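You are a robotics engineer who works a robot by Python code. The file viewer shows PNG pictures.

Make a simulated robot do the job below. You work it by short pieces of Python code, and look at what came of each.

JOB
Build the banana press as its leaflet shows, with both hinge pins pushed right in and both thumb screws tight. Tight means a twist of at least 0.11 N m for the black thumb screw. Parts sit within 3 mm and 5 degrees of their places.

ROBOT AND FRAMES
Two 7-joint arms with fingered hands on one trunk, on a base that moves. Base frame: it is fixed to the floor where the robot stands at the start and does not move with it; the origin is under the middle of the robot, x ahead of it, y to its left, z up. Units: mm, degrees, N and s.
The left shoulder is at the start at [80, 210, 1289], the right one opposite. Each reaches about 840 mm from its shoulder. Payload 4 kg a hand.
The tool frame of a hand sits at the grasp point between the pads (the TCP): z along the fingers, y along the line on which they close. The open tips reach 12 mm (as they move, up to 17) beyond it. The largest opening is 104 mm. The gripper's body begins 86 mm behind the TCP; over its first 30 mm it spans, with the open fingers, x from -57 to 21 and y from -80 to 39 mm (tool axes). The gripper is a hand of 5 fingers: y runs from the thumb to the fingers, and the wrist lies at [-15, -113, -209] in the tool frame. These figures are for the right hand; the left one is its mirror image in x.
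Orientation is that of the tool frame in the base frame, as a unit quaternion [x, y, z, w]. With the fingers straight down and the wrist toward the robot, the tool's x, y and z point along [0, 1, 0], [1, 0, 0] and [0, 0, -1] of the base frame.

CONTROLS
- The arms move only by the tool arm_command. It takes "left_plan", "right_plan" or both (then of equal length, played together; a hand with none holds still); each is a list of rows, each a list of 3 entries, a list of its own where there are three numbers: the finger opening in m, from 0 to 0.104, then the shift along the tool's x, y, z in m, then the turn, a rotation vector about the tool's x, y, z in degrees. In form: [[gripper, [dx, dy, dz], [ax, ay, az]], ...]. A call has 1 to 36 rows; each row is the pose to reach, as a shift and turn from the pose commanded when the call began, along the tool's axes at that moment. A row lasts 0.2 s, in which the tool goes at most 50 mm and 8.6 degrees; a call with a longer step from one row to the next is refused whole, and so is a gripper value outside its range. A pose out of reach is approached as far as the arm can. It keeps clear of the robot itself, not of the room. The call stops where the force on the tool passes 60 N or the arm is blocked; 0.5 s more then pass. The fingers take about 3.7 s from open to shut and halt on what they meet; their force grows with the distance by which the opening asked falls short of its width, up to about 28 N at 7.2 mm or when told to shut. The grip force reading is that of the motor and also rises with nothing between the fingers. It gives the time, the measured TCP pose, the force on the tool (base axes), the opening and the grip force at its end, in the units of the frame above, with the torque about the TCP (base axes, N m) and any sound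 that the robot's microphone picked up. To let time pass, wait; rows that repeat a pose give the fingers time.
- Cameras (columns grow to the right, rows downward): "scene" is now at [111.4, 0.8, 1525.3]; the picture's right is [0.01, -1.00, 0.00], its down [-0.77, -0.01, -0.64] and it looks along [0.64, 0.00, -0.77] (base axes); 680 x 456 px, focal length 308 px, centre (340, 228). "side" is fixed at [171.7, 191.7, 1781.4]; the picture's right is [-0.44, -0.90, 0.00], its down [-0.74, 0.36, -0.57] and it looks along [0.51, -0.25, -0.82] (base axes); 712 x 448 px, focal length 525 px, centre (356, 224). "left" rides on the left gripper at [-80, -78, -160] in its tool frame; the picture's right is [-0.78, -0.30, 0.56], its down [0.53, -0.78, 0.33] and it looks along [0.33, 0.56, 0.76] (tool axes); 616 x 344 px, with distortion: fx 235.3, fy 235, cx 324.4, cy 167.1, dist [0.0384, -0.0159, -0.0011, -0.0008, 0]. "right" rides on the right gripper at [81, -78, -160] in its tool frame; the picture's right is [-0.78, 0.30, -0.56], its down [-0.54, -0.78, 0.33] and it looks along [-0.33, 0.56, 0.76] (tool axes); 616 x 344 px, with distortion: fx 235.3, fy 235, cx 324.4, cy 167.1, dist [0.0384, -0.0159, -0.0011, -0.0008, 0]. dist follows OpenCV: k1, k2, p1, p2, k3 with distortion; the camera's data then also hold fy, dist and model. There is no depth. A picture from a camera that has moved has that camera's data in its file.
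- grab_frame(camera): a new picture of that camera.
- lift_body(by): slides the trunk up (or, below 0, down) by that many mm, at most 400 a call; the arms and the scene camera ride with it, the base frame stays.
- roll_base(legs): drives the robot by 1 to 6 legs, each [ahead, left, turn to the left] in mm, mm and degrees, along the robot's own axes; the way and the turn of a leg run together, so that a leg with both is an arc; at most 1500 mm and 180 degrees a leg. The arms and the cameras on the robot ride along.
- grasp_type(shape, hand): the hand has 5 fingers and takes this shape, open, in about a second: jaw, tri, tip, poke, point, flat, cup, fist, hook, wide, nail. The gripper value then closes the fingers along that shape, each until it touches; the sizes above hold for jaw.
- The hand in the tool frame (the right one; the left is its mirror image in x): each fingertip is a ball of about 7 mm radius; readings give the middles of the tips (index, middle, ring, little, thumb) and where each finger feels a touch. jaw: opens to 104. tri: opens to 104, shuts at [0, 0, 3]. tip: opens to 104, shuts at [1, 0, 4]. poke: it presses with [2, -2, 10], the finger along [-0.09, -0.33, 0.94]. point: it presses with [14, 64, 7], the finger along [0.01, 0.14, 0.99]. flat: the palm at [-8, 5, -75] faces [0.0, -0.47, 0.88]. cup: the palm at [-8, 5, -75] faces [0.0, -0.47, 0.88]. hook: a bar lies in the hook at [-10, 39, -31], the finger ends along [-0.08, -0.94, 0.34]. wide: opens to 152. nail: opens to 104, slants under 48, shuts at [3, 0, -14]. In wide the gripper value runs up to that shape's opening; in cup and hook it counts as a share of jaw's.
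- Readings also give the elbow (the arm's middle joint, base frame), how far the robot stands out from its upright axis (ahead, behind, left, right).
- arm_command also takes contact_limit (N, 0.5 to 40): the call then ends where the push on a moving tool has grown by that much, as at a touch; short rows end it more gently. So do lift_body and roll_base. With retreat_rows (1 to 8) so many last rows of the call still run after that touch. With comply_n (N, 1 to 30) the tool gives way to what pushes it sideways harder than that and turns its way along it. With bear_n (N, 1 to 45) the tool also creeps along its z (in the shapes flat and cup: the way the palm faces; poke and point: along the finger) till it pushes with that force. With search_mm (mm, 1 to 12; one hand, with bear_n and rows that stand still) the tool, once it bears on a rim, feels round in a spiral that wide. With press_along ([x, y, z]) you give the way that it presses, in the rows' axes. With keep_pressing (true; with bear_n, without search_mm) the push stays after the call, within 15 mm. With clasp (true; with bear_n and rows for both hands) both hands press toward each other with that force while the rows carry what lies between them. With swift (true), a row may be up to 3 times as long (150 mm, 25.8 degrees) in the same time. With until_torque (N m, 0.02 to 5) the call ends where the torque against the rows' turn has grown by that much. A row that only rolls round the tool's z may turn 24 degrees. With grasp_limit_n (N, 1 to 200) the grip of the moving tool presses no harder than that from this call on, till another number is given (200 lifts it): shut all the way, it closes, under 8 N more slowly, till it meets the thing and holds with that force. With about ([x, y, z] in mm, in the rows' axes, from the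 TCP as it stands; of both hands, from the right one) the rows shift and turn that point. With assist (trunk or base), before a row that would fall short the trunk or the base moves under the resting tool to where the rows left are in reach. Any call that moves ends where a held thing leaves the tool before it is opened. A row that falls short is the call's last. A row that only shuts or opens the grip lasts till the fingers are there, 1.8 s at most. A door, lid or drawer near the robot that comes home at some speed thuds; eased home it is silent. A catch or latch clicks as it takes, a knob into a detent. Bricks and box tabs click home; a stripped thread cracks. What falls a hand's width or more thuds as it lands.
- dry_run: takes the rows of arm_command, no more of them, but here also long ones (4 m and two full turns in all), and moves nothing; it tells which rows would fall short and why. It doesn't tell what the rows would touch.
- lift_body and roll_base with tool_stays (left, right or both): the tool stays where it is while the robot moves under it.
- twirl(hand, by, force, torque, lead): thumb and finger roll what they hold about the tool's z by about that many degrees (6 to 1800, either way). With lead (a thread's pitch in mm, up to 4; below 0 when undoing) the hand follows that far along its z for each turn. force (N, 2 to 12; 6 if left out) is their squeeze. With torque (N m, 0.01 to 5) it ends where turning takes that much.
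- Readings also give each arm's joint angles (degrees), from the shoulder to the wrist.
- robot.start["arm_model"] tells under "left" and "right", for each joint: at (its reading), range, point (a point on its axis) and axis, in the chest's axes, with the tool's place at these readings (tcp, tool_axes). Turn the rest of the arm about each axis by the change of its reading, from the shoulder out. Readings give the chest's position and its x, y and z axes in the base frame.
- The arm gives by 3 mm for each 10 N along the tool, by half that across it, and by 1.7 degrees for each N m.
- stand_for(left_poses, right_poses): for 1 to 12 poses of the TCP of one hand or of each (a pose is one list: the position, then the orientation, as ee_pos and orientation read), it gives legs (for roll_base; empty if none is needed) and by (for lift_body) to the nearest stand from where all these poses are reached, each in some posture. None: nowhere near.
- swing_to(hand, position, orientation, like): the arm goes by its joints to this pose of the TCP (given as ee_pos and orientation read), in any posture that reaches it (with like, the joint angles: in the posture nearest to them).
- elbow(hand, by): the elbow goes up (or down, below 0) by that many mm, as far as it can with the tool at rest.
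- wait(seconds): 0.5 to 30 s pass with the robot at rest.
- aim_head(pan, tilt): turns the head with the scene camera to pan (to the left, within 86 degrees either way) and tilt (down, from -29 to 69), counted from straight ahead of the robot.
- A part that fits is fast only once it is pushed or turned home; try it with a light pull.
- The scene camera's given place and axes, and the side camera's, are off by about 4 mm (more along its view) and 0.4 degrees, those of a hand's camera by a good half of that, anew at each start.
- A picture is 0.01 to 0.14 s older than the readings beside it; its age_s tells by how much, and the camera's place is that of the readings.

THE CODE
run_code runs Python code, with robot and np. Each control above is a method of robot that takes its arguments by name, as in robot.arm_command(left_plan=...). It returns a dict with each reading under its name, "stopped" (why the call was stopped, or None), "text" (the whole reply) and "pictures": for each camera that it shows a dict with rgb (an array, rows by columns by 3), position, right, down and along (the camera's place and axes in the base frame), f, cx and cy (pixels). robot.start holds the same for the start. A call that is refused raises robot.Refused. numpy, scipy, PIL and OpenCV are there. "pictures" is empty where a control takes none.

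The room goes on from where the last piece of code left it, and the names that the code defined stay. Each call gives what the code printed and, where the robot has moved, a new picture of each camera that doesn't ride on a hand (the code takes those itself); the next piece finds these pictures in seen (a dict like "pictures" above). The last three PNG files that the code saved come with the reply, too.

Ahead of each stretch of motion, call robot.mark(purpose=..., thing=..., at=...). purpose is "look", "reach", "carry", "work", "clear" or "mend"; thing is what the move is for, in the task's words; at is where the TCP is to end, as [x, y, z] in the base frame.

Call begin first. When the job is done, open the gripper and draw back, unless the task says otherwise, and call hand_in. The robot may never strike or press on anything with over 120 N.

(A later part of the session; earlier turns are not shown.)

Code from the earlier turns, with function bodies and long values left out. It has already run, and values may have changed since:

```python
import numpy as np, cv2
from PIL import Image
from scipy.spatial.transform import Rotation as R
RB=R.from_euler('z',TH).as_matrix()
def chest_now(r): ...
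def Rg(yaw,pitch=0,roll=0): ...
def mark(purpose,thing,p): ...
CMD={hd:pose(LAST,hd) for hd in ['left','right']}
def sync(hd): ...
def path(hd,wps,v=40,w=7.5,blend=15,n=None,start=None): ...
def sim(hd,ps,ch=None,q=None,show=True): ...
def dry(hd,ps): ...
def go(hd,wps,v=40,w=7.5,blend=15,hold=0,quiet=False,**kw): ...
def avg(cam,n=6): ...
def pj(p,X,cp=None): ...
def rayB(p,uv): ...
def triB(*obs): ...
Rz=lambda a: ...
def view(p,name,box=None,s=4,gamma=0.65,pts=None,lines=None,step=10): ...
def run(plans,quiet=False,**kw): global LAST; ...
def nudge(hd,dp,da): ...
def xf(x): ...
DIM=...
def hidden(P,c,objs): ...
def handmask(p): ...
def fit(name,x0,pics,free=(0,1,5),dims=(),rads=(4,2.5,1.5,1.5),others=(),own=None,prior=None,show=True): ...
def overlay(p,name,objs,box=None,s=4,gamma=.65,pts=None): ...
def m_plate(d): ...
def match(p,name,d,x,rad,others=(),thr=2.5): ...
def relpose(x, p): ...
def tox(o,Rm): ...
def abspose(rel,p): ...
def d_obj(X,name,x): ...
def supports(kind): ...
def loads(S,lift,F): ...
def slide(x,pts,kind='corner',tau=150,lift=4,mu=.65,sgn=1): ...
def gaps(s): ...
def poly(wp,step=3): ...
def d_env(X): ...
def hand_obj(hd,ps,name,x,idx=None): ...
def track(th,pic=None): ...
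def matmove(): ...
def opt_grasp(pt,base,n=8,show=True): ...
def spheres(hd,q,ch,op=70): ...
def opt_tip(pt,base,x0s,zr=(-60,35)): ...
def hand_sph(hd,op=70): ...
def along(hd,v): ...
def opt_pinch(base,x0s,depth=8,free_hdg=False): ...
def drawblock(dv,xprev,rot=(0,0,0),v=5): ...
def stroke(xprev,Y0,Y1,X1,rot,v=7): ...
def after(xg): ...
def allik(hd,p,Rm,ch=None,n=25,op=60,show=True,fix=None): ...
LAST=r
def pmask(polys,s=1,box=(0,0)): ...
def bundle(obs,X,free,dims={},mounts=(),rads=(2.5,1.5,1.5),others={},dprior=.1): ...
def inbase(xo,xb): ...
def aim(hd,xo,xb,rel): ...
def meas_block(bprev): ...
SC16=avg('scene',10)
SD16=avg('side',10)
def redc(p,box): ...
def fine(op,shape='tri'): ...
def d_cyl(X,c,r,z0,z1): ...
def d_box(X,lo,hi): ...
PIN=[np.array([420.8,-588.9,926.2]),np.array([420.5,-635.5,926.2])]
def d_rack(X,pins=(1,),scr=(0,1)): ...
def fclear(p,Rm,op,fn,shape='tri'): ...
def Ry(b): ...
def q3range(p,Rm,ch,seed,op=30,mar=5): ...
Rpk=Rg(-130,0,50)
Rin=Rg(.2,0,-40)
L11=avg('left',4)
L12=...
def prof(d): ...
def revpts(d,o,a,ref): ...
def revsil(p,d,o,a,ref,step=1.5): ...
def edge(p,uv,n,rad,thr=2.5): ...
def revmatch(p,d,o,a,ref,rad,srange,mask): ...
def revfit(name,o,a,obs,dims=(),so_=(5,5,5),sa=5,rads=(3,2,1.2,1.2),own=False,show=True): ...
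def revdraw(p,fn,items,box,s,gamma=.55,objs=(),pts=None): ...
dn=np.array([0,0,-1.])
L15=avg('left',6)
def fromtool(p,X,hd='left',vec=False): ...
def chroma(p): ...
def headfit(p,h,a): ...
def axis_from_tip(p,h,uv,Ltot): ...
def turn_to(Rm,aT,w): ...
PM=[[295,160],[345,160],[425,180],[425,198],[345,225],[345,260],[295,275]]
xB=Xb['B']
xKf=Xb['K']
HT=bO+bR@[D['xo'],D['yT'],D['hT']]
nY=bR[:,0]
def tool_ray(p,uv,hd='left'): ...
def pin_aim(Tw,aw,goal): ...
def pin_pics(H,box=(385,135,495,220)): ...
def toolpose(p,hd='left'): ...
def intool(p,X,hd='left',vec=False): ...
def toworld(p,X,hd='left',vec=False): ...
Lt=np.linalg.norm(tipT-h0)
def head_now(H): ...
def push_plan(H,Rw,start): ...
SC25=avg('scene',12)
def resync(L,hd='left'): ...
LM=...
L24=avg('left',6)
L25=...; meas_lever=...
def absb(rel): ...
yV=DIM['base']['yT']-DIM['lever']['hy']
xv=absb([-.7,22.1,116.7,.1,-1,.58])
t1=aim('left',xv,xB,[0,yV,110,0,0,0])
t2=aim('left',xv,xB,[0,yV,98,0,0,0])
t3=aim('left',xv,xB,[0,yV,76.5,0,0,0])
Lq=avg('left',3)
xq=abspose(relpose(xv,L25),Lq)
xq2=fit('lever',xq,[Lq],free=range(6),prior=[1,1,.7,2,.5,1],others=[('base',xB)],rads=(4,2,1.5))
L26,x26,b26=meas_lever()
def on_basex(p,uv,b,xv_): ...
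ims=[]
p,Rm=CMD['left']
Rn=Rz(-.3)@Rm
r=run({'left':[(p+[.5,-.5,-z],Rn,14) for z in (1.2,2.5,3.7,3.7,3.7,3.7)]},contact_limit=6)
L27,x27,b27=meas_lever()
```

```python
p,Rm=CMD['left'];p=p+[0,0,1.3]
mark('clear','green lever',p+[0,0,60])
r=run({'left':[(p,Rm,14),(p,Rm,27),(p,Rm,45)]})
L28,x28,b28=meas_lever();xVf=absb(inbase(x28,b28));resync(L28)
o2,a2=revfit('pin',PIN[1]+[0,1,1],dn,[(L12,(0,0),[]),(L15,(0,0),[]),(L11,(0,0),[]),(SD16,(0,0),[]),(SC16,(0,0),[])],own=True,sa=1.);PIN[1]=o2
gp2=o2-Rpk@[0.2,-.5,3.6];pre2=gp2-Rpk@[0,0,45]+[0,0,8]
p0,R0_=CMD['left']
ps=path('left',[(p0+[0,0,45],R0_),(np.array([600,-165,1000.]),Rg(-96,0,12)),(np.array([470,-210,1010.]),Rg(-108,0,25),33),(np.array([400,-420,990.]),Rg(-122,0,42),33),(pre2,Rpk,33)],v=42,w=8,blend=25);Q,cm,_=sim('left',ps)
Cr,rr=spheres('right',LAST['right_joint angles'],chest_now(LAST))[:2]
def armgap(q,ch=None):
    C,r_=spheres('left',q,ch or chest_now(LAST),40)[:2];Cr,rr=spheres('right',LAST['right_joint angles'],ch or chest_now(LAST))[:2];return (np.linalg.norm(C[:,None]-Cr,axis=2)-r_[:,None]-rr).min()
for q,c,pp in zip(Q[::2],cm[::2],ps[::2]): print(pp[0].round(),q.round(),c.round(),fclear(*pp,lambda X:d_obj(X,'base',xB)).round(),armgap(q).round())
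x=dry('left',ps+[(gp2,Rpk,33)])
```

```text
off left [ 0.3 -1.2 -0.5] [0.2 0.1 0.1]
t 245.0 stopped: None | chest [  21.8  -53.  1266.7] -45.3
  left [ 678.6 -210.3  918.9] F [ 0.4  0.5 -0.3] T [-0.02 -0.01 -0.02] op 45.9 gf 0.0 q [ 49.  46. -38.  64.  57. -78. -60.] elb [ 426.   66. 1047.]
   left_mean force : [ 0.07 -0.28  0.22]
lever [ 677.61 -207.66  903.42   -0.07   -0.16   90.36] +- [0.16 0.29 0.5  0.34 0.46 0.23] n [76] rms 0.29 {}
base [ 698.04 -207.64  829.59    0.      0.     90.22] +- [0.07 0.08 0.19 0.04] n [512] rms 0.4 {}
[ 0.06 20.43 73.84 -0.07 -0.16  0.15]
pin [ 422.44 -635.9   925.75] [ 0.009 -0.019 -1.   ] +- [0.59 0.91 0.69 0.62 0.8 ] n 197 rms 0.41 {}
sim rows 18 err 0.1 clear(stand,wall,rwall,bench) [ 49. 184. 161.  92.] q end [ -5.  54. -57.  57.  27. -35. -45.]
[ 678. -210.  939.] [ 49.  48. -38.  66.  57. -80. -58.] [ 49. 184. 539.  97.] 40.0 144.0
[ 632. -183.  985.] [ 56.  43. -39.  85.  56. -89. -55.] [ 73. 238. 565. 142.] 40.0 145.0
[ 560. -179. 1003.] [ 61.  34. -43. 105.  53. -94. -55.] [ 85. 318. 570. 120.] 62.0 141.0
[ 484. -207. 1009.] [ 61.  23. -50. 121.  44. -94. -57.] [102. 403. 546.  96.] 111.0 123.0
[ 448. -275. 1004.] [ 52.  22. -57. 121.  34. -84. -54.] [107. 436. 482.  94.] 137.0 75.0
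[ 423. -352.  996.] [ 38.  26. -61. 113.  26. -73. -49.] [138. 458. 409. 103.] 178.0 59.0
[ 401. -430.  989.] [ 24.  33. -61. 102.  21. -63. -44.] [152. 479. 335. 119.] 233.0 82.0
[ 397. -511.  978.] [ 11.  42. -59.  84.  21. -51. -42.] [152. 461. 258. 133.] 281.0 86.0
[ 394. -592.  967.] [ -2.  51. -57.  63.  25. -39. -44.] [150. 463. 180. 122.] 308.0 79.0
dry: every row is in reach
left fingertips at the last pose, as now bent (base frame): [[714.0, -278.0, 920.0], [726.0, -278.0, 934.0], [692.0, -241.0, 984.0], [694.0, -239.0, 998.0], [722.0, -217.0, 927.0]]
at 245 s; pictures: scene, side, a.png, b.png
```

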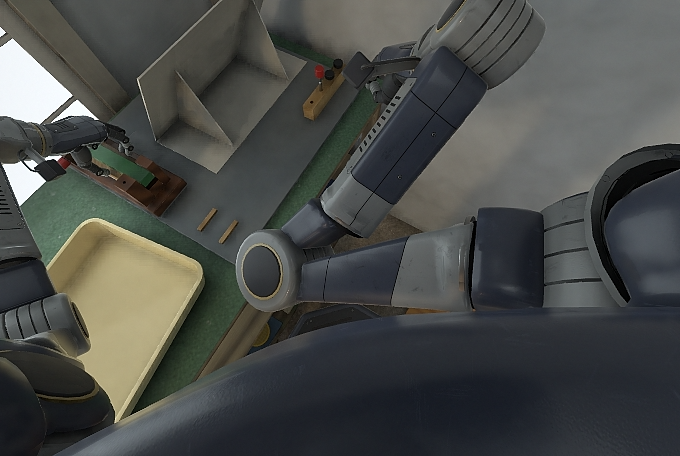

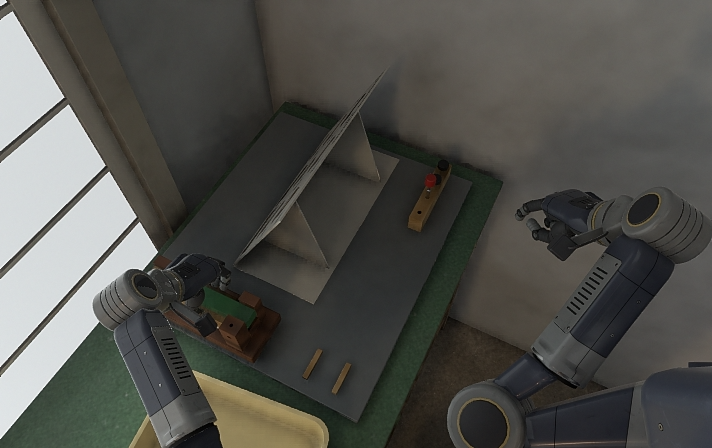

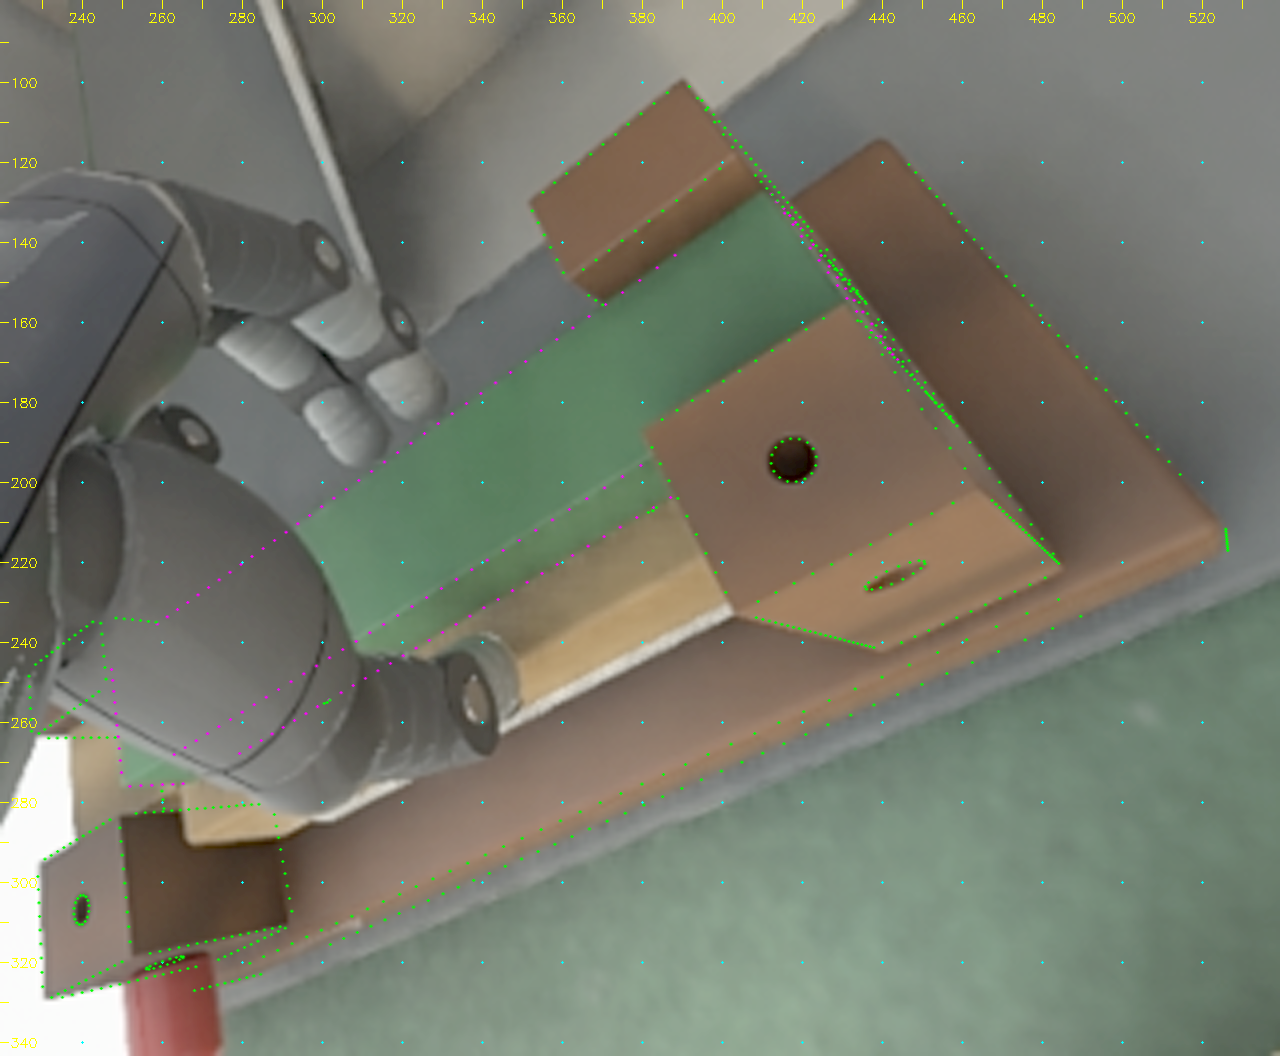

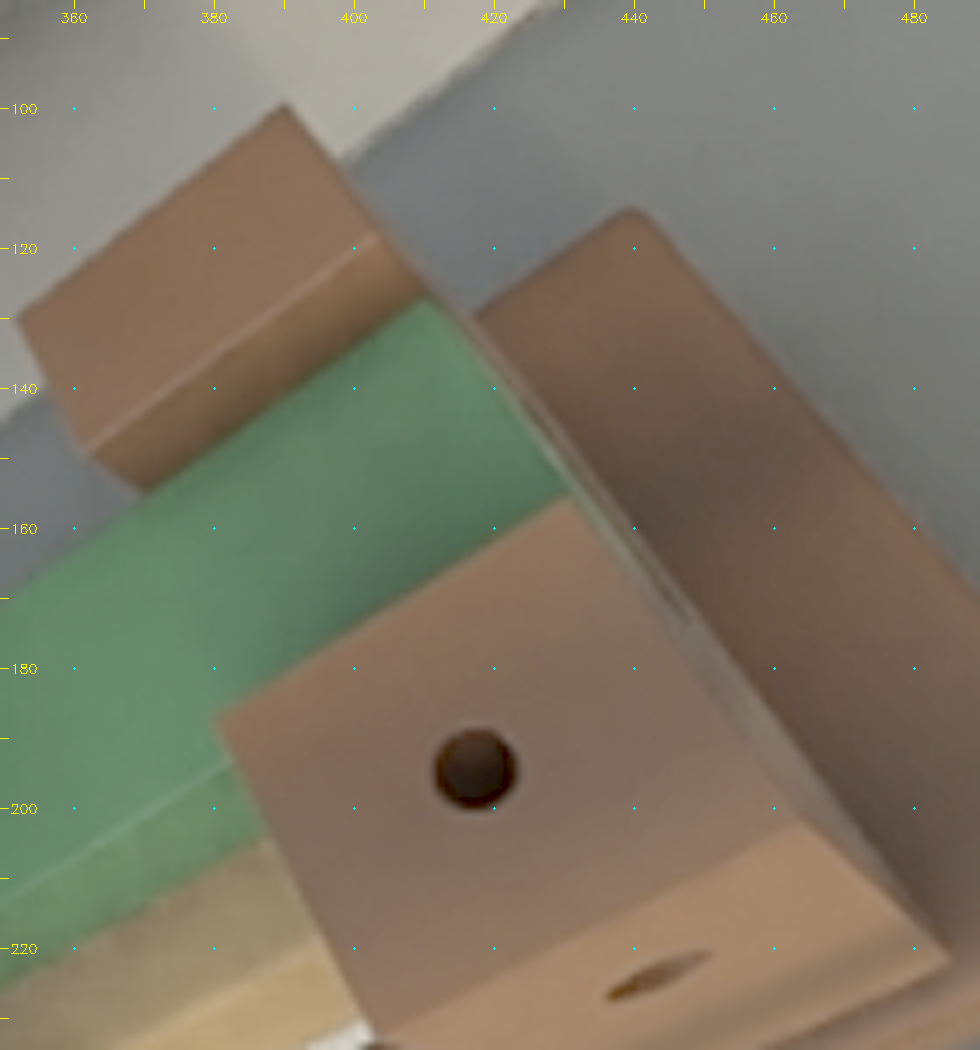

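```python
ps=path('left',[(p0+[0,0,48],R0_),(np.array([600,-165,1003.]),Rg(-96,0,12)),(np.array([475,-210,1010.]),Rg(-108,0,25),33),(np.array([420,-420,990.]),Rg(-122,0,40),33),(pre2,Rpk,33)],v=42,w=8,blend=25);Q,cm,_=sim('left',ps)
mark('reach','second hinge pin',gp2)
r=run({'left':ps+[ps[-1]]})
L29=avg('left',6);SD27=avg('side',8);SC27=avg('scene',8)
ob2=[(L29,(0,0),[]),(L12,(0,0),[]),(L15,(0,0),[]),(L11,(0,0),[]),(SD16,(0,0),[]),(SC16,(0,0),[]),(SC25,(0,0),[])]
o2,a2=revfit('pin',o2,dn,ob2,own=True,sa=1.,dims=('R','H'));resync(L29);print(L29['own'].round(2))
revdraw(L29,'b.png',[('pin',o2,a2)],(285,155,435,265),8)
gp2=o2-Rpk@[0.5,-.8,3.6];print(fclear(gp2,Rpk,33,lambda X:d_rack(X,())))
if not r['stopped'] and np.linalg.norm(o2-PIN[1])<3:
    r=go('left',[(gp2-Rpk@[0,0,24],Rpk),(gp2,Rpk)],v=14,blend=8,hold=1)
    L30=avg('left',6);THo=[[295,228],[338,228],[350,240],[345,265],[295,275]];FIo=[[290,165],[330,165],[337,185],[330,195],[315,205],[295,200]]
    o2b,a2b=revfit('pin',o2,a2,[(L30,(0,0),[THo,FIo])]+ob2,own=True,sa=1.);print(intool(L30,o2b).round(2),intool(L30,a2b,vec=True).round(3))
    revdraw(L30,'a.png',[('pin',o2b,a2b)],(285,155,435,265),8)
```

```text
sim rows 18 err 0.1 clear(stand,wall,rwall,bench) [ 49. 184. 161.  94.] q end [ -5.  54. -56.  57.  27. -35. -46.]
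  off left [1.3 1.4 4.6] [-0.1  0.  -0.2]
t 249.9 stopped: None | chest [  19.7  -55.4 1267. ] -45.3
  left [ 394.8 -610.9  969.4] F [ 0.7 -0.7  0.8] T [ 0.01 -0.01 -0.04] op 33.9 gf 0.1 q [ -4.  53. -55.  58.  27. -36. -47.] elb [ 387. -128. 1079.]
pin [ 421.6  -633.95  926.5 ] [ 0.009 -0.025 -1.   ] +- [0.65 1.13 0.73 0.52 0.83] n 279 rms 0.35 {'R': (10.64, 0.08), 'H': (10.58, 0.1)}
[-0.8  -0.01  0.28  0.01 -0.09  0.02]
33.162132300911296
  off left [-1.5 -1.4 -2.6] [ 0.   0.1 -0.1]
t 251.4 stopped: None | chest [  19.7  -55.5 1267. ] -45.3
  left [ 417.2 -633.9  925.8] F [-0.3 -0.2 -0.1] T [0.01 0.   0.  ] op 33.9 gf 0.0 q [ -9.  56. -56.  42.  36. -25. -55.] elb [ 379. -145. 1087.]
pin [ 421.46 -634.28  926.45] [ 0.011 -0.033 -0.999] +- [0.42 0.61 0.43 0.46 0.64] n 329 rms 0.35 {}
[ 2.93 -1.47  1.69] [-0.746  0.017  0.666]
at 251 s; pictures: scene, side, b.png, a.png
```

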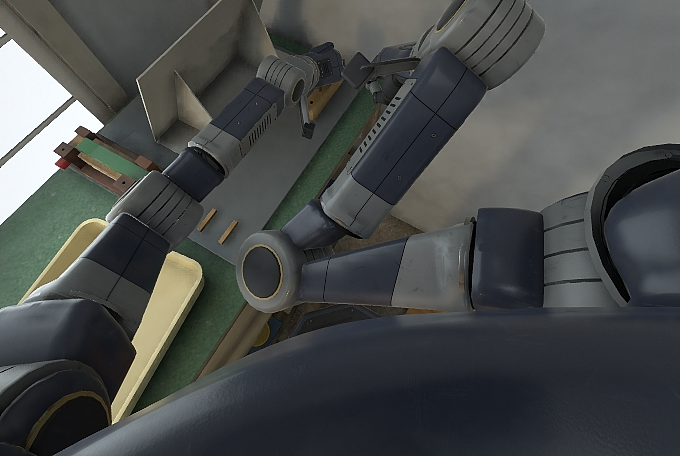

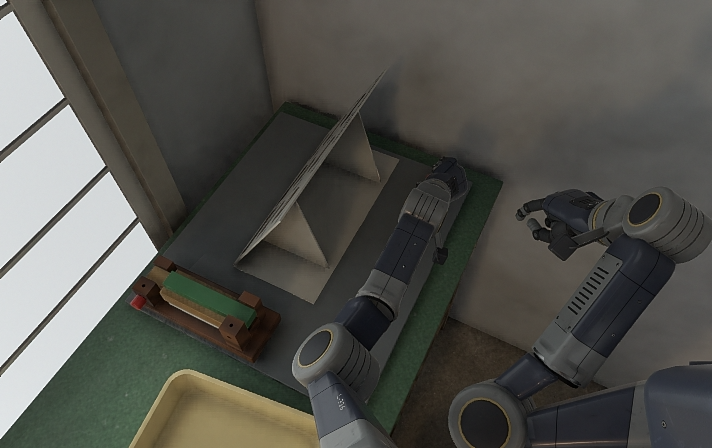

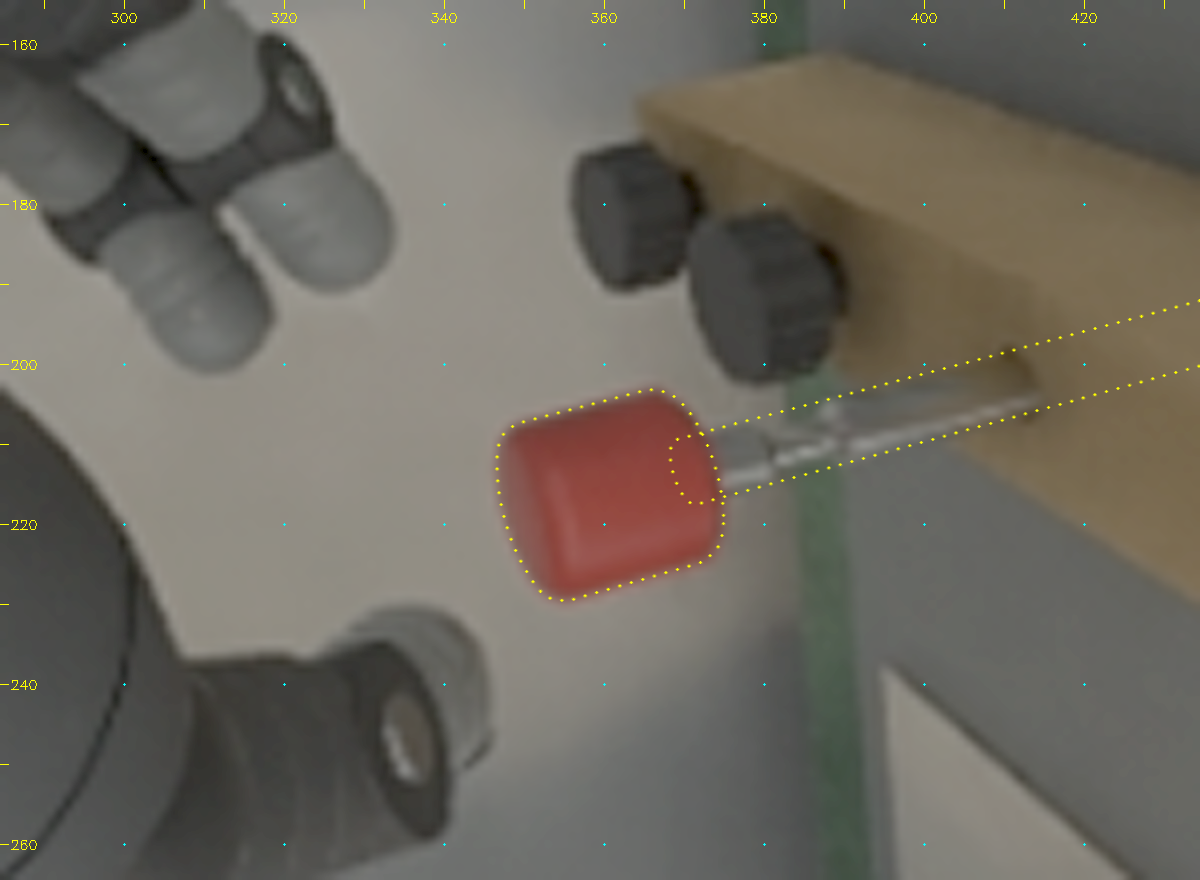

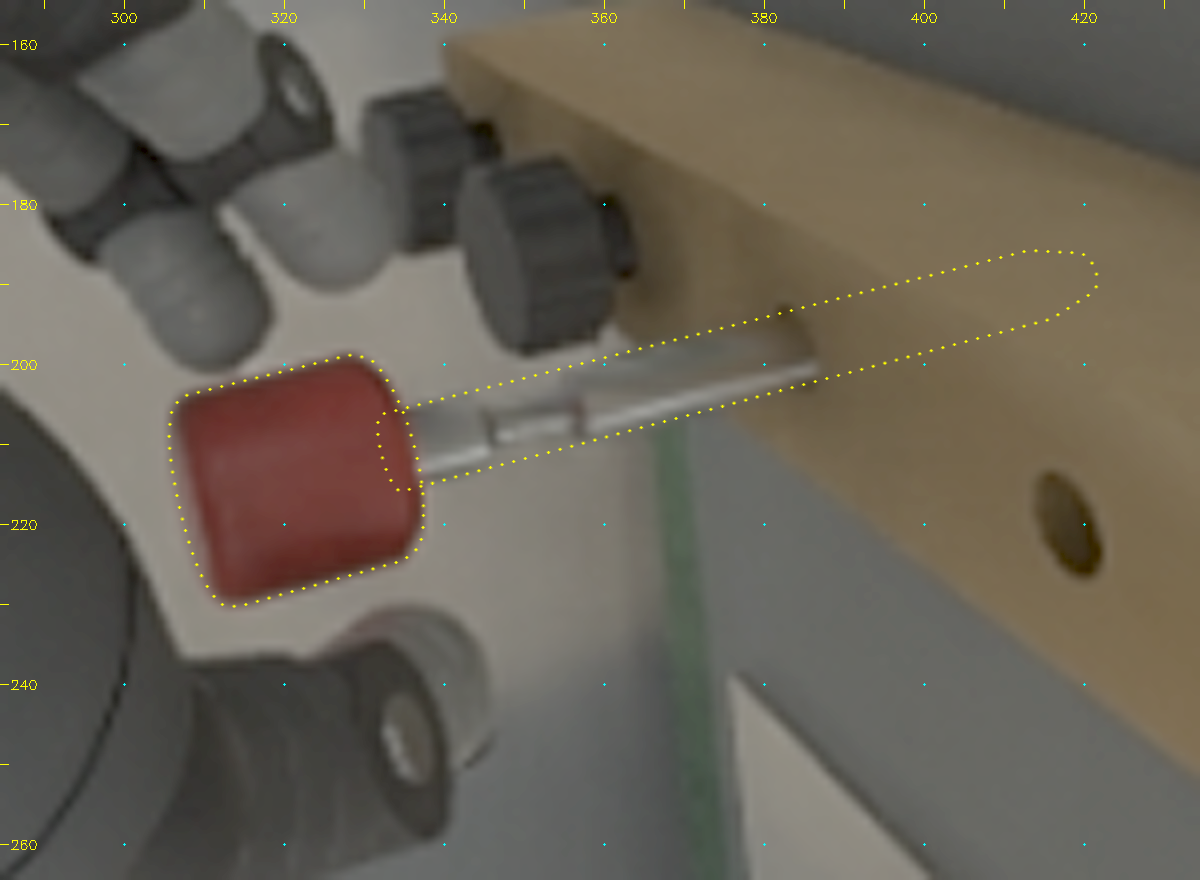

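```python
gp2=CMD['left'][0]+Rpk@(intool(L30,o2b)-[0.3,-1.2,3.7])
r=run({'left':[(gp2,Rpk,28),(gp2,Rpk,10.5),(gp2,Rpk,10.5),(gp2,Rpk,10.5)]});print(r['left_fingertips'])
Fm=RB.T@r['left_mean force'];tc=r.get('left_touch')
if tc and all(tc[i] for i in (0,1,4)) and np.linalg.norm(Fm[:2])<2 and r['left_grasp_force']>6:
    mark('carry','second hinge pin',HT+nY*100)
    r=go('left',[(gp2+[0,0.8,52],Rpk)],v=8,hold=1)
L31=avg('left',6);view(L31,'a.png',(285,155,445,265),8.5,gamma=.55)
```

```text
off left [-0.4 -1.2 -3.8] [ 0.1 -0.  -0. ]
t 253.0 stopped: None | chest [  19.9  -55.3 1267. ] -45.3
  left [ 418.6 -633.6  927.9] F [ 0.1  1.9 -0.3] T [0.07 0.01 0.01] op 17.8 gf 28.2 q [ -8.  56. -56.  43.  36. -26. -55.] elb [ 379. -147. 1091.]
   left_mean force : [-0.08  1.15  0.01]
   left_touch : [[-7.7, 11.8, 4.2], [8.9, 11.9, 1.6], None, None, [0.3, -9.2, 3.6]]
[[-8.8, 15.2, 2.6], [9.8, 16.3, 3.6], [24.5, -7.0, -62.6], [35.7, -7.4, -68.7], [-0.9, -13.4, 1.7]]
  off left [-1.1 -0.1 -2.1] [ 0.1  0.  -0.2]
t 254.9 stopped: None | chest [  19.8  -55.6 1267.2] -45.3
  left [ 417.9 -631.8  981.6] F [-0.  -0.7 -0.5] T [-0.01 -0.    0.01] op 17.4 gf 26.6 q [ -6.  59. -57.  50.  36. -33. -51.] elb [ 393. -148. 1105.]
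   left_touch : [[-5.5, 11.4, 4.7], [9.6, 11.9, 2.0], None, None, [0.0, -8.7, 3.2]]
at 255 s; pictures: scene, side, a.png
```

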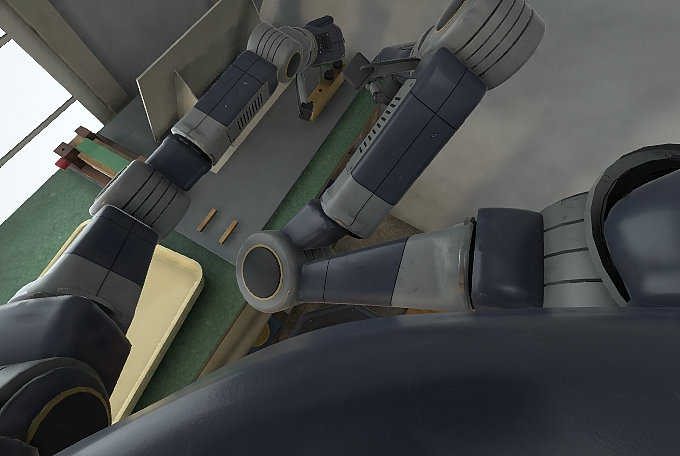

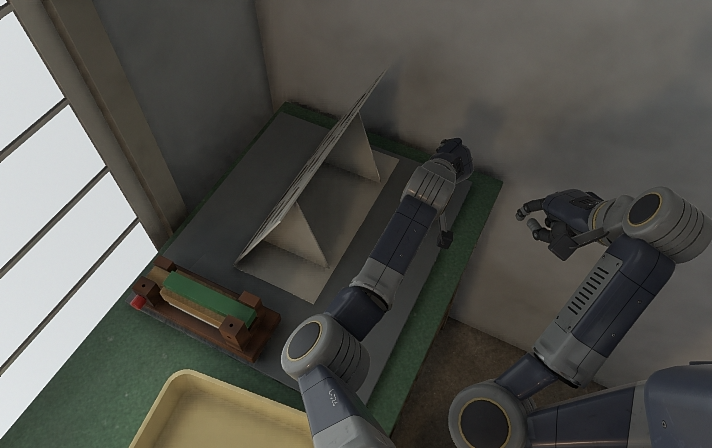

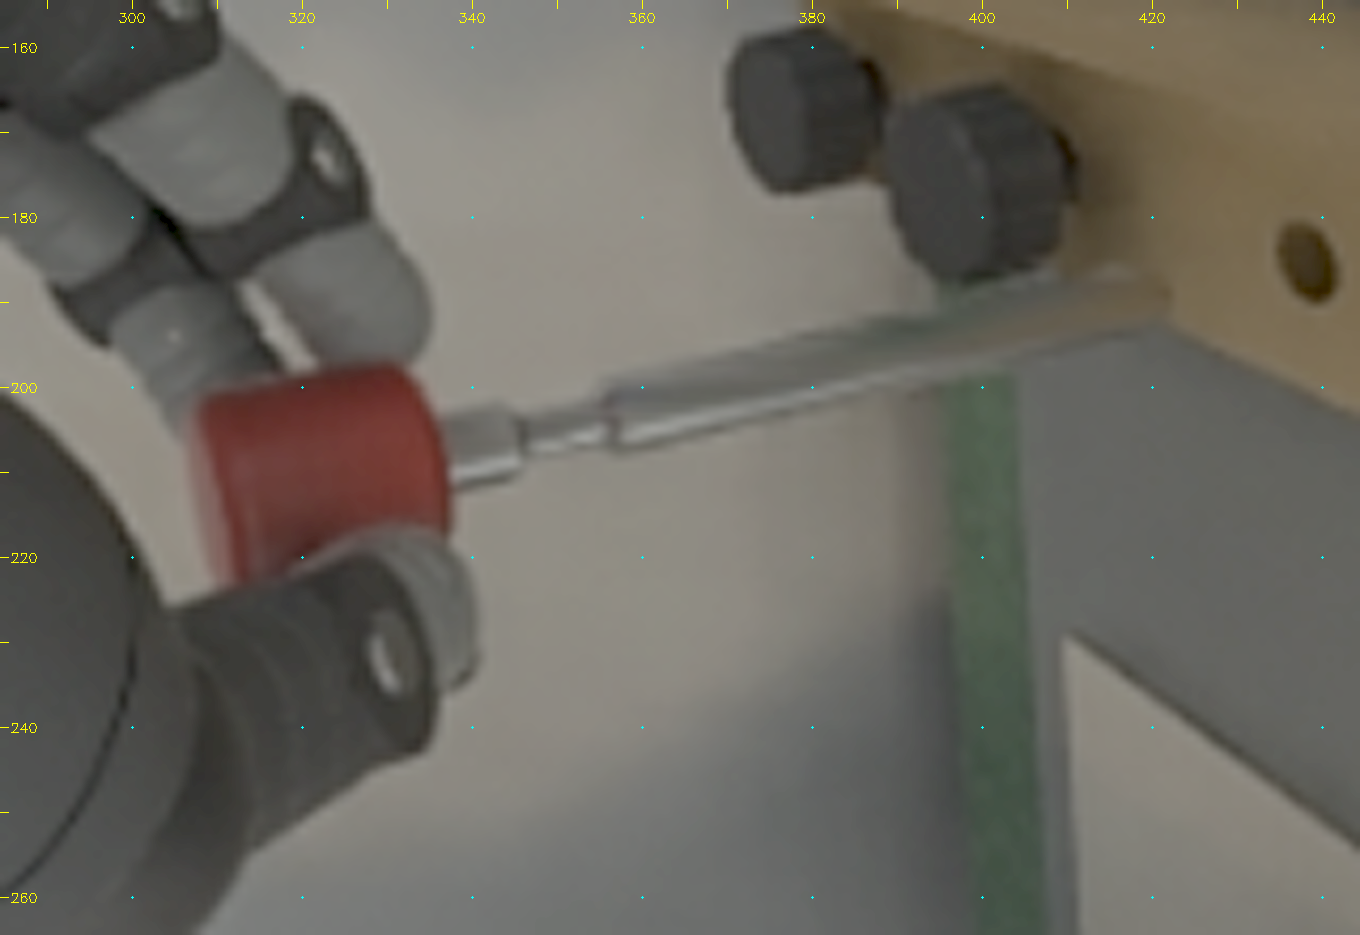

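```python
bO,bR=xf(xB);D=DIM['base'];HT=bO+bR@[D['xo'],D['yT'],D['hT']]
o,d=tool_ray(L31,(321.9,210.0));h0=o+d*(1.2-o[1])/d[1];aT,tipT=axis_from_tip(L31,h0,(421.0,189.7),Lt);print(h0,aT)
Rin2=turn_to(Rin,aT,-nY);pe=HT+nY*17+[0,0,2]-Rin2@tipT
ps=path('left',[(np.array([415,-580,1010.]),Rg(-126,0,46)),(np.array([430,-300,1030.]),Rg(-90,0,22)),(np.array([510,-90,1010.]),Rg(-45,0,-10)),(pe+[-14,6,35],R.from_rotvec(np.radians([3,0,-5])).as_matrix()@Rin2),(pe,Rin2)],v=42,w=8,blend=25);Q,cm,er=sim('left',ps)
d_tray=lambda X:d_box(X,[350,-121,820],[665,330,883])
for q,c,pp in zip(Q[::2].tolist()+[Q[-1]],list(cm[::2])+[cm[-1]],ps[::2]+[ps[-1]]):
    t=np.atleast_2d(pp[0]+pp[1]@tipT);C,rr=spheres('left',np.array(q),chest_now(LAST),20)[:2]
    print(pp[0].round(),np.round(q),c.round(),'tip',d_obj(t,'base',xB).round(),d_tray(t).round(),'hand-tray',fclear(pp[0],pp[1],20,d_tray).round(),'arm-tray',(d_tray(C)-rr)[19:].min().round(),armgap(np.array(q)).round())
x=dry('left',ps)
```

```text
[0.832 1.2   1.152] [-0.725 -0.018  0.689]
sim rows 24 err 0.1 clear(stand,wall,rwall,bench) [ 93. 261. 162.  67.] q end [ 70.   1. -11. 103.  45. -71.   1.]
[ 418. -614.  993.] [ -3.  58. -56.  56.  33. -38. -48.] [142. 454. 162. 147.] tip [387.] [496.] hand-tray 323.0 arm-tray 156.0 84.0
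[ 417. -537. 1013.] [  6.  51. -55.  78.  25. -56. -36.] [145. 445. 232. 168.] tip [321.] [416.] hand-tray 294.0 arm-tray 128.0 93.0
[ 422. -456. 1019.] [ 14.  44. -54.  95.  20. -70. -27.] [131. 453. 307. 152.] tip [260.] [334.] hand-tray 271.0 arm-tray 99.0 107.0
[ 426. -375. 1025.] [ 22.  37. -53. 108.  18. -83. -21.] [116. 451. 383. 130.] tip [215.] [257.] hand-tray 262.0 arm-tray 77.0 63.0
[ 433. -297. 1029.] [ 30.  31. -50. 120.  19. -95. -17.] [101. 435. 459. 113.] tip [194.] [186.] hand-tray 206.0 arm-tray 60.0 45.0
[ 454. -237. 1024.] [ 40.  23. -43. 125.  22. -98. -17.] [ 93. 412. 519.  95.] tip [181.] [145.] hand-tray 161.0 arm-tray 45.0 64.0
[ 477. -178. 1018.] [  50.   18.  -35.  127.   28. -102.  -17.] [121. 380. 581.  87.] tip [169.] [109.] hand-tray 129.0 arm-tray 47.0 102.0
[ 499. -118. 1013.] [  59.   16.  -26.  126.   35. -106.  -15.] [164. 348. 645.  85.] tip [147.] [83.] hand-tray 118.0 arm-tray 51.0 121.0
[ 522.  -83. 1001.] [  65.   14.  -20.  121.   39. -104.  -13.] [201. 322. 690.  83.] tip [119.] [76.] hand-tray 105.0 arm-tray 58.0 119.0
[547. -69. 983.] [ 68.  10. -16. 117.  41. -96.  -9.] [225. 304. 717.  85.] tip [82.] [73.] hand-tray 86.0 arm-tray 71.0 113.0
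[571. -56. 965.] [ 70.   7. -13. 112.  43. -88.  -3.] [246. 288. 734.  89.] tip [44.] [69.] hand-tray 68.0 arm-tray 82.0 109.0
[596. -48. 935.] [ 71.   3. -11. 106.  44. -77.   1.] [255. 267. 744.  86.] tip [20.] [53.] hand-tray 36.0 arm-tray 87.0 104.0
[603. -51. 917.] [ 70.   1. -11. 103.  45. -71.   1.] [253. 261. 742.  67.] tip [17.] [41.] hand-tray 17.0 arm-tray 82.0 101.0
dry: every row is in reach
left fingertips at the last pose, as now bent (base frame): [[526.0, 329.0, 917.0], [518.0, 338.0, 906.0], [466.0, 372.0, 945.0], [457.0, 379.0, 940.0], [500.0, 315.0, 913.0]]
at 255 s; pictures: scene, side
```

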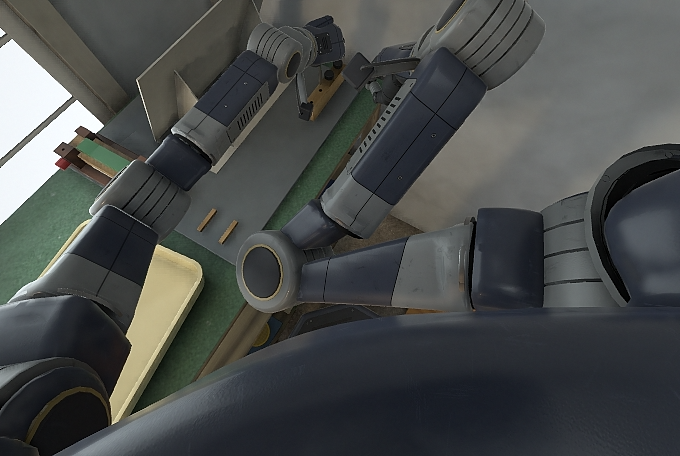

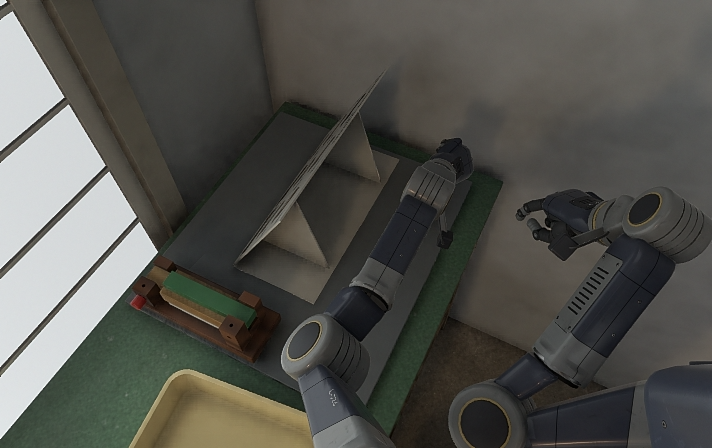

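```python
nudge('left',np.array([-.7,-.5,-2.]),np.zeros(3))
ps=path('left',[(np.array([415,-580,1012.]),Rg(-126,0,46)),(np.array([442,-300,1042.]),Rg(-90,0,20)),(np.array([515,-90,1020.]),Rg(-45,0,-12)),(pe+[-14,6,35],R.from_rotvec(np.radians([3,0,-5])).as_matrix()@Rin2),(pe,Rin2)],v=42,w=8,blend=25);Q,cm,er=sim('left',ps)
r=run({'left':ps+[ps[-1]]})
def pin_pics(H,box=(385,135,495,220)):
    L=avg('left',6);S=avg('side',6);C=avg('scene',6);L['mask']=[PM]
    bundle([(p,n,k) for p in (L,S,C) for n,k in (('block','K'),('base','B'),('lever','V'))],{'K':xKf,'B':xB,'V':xVf},{},rads=(3,1.5,1.2))
    o,a=toworld(L,h0),toworld(L,aT,vec=True);print('tip',(toworld(L,tipT)-H).round(2),'head',(o-H).round(2))
    revdraw(L,'a.png',[('pin',o,a)],box,min(12,1300//(box[2]-box[0])),objs=[('base',xB)],pts=np.array([H,toworld(L,tipT)]))
    for p,fn in ((S,'b.png'),(C,'c.png')):
        u,v=pj(p,H)[0];revdraw(p,fn,[('pin',o,a)],(u-40,v-25,u+25,v+40),14,gamma=.65,pts=np.array([H]))
    return L,S,C
L32,SD28,SC28=pin_pics(HT,(300,140,485,235))
```

```text
sim rows 24 err 0.1 clear(stand,wall,rwall,bench) [ 81. 261. 161.  67.] q end [ 69.   1. -11. 103.  45. -71.   1.]
  off left [-2.1 -0.9  1.7] [0.2 0.2 0.2]
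t 260.9 stopped: None | chest [  20.8  -52.9 1267.3] -45.3
  left [601.2 -51.9 918.4] F [ 0.6  0.1 -0.8] T [ 0.06 -0.03  0.  ] op 17.3 gf 26.4 q [ 67.   1.  -8. 104.  44. -72.   2.] elb [206.  35. 966.]
   left_touch : [[-7.0, 11.0, 4.1], [9.4, 11.3, 2.1], None, None, [1.0, -8.3, 2.8]]
n [110, 532, 151, 156, 591, 148, 134, 642, 146] rms 0.319
  {}
tip [-0.67 18.66  2.66] head [ -1.12 114.06   3.15]
at 261 s; pictures: scene, side, a.png, b.png, c.png
```

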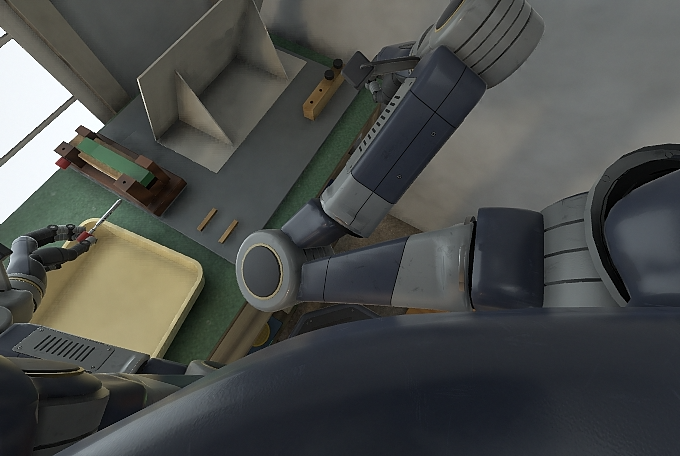

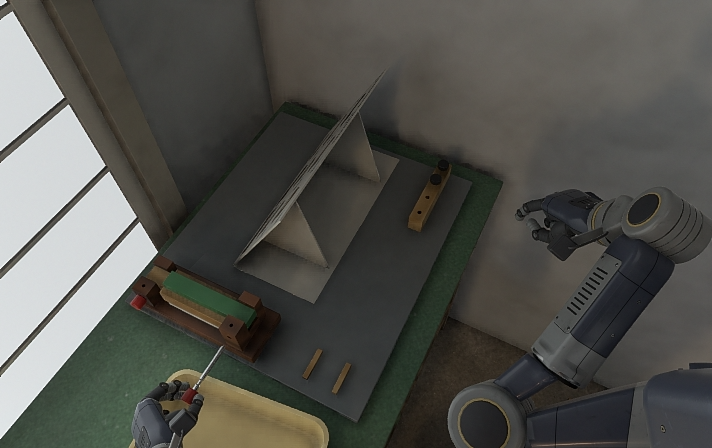

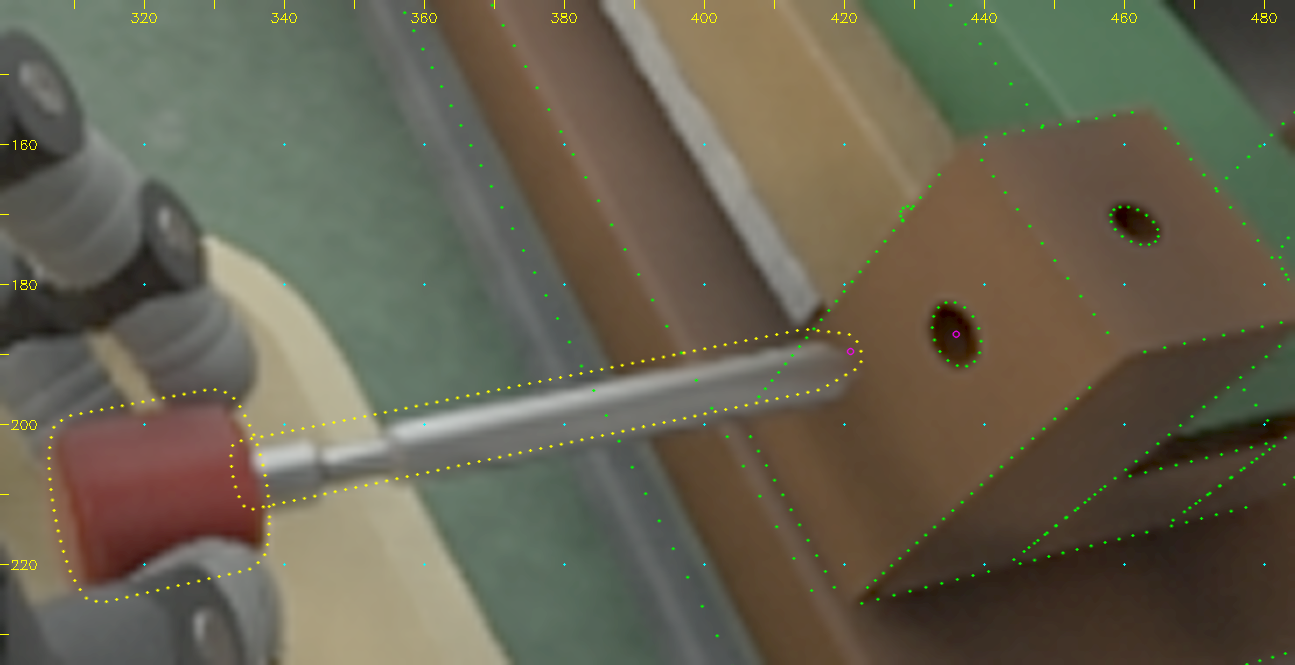

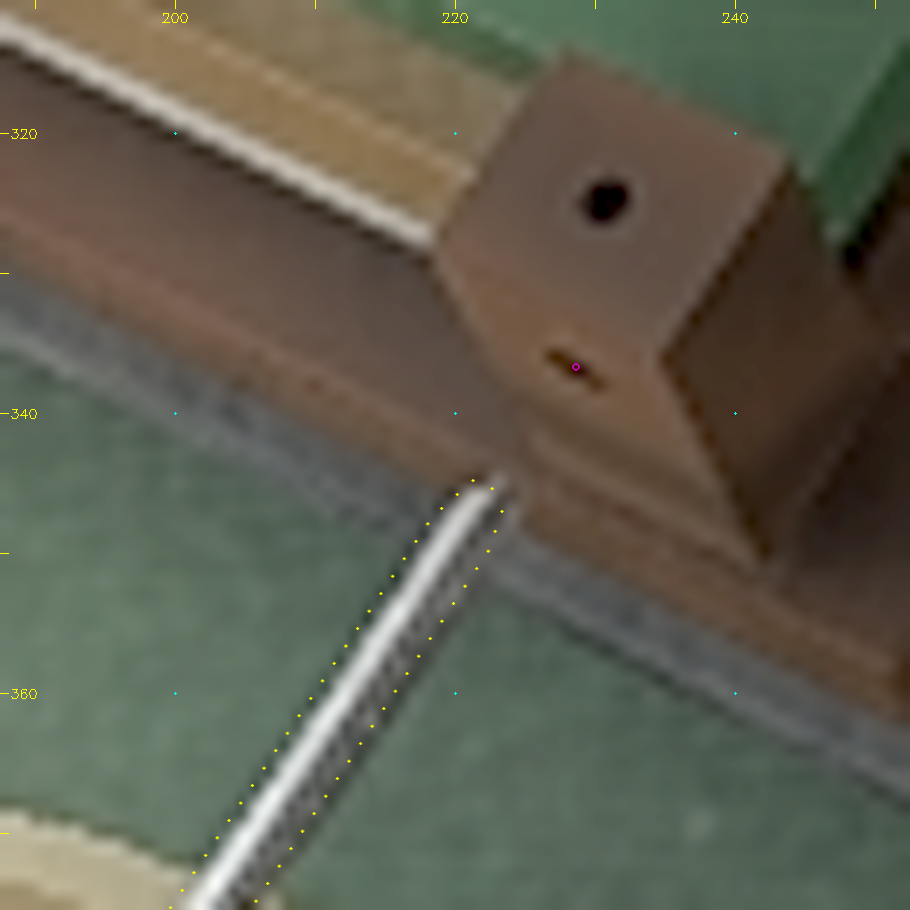

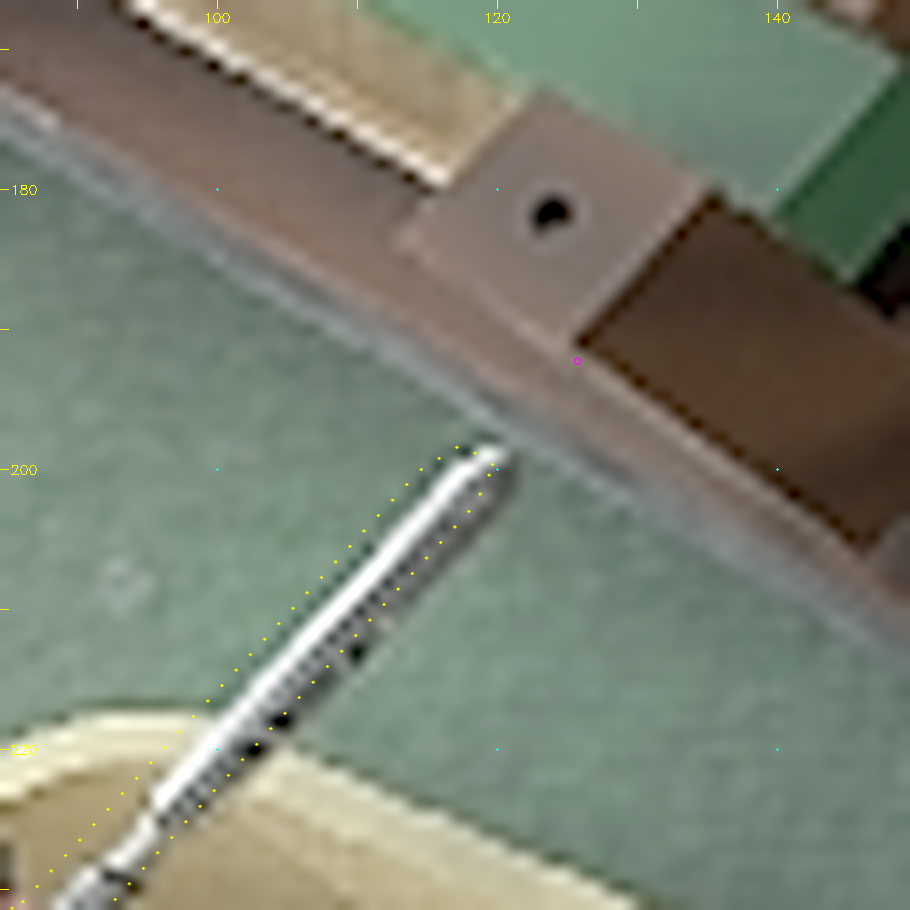

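```python
for ob in ([(SD28,(223.1,345.4))],[(SC28,(120.0,198.9))],[(SD28,(223.1,345.4)),(SC28,(120.0,198.9))]):
    T=triB((L32,(420.5,191.4)),*ob);print((T[0]-HT).round(2),T[1])
Gs=triB((L32,(356.3,204.3)),(SC28,(96.9,224.7)));print('groove',(Gs[0]-HT).round(2),Gs[1])
print('hole',on_basex(L32,(435.6,187.2),xB,D['xo']).round(2),D['yT'],D['hT'])
view(L32,'a.png',(405,175,445,205),25,gamma=.5,step=5);view(SC28,'b.png',(65,185,135,255),13,step=5,pts=np.array([toworld(L32,h0),T[0],Gs[0]]));view(SD28,'c.png',(170,330,240,410),12,step=5,pts=np.array([toworld(L32,h0),T[0],Gs[0]]))
```

```text
[-0.5  17.27 -0.83] [-0.  -0.1  0.2  0.1]
[-0.66 17.49 -0.47] [ 0.  -0.1  0.1  0.3]
[-0.54 17.4  -0.54] [ 0.  -0.2  0.1  0.1  0.1  0.2]
groove [-0.33 82.24 -1.12] [ 0. -0.  0.  0.]
hole [45.38 94.23 82.8 ] 94.62503722717096 83.31461140207006
at 261 s; pictures: a.png, b.png, c.png
```

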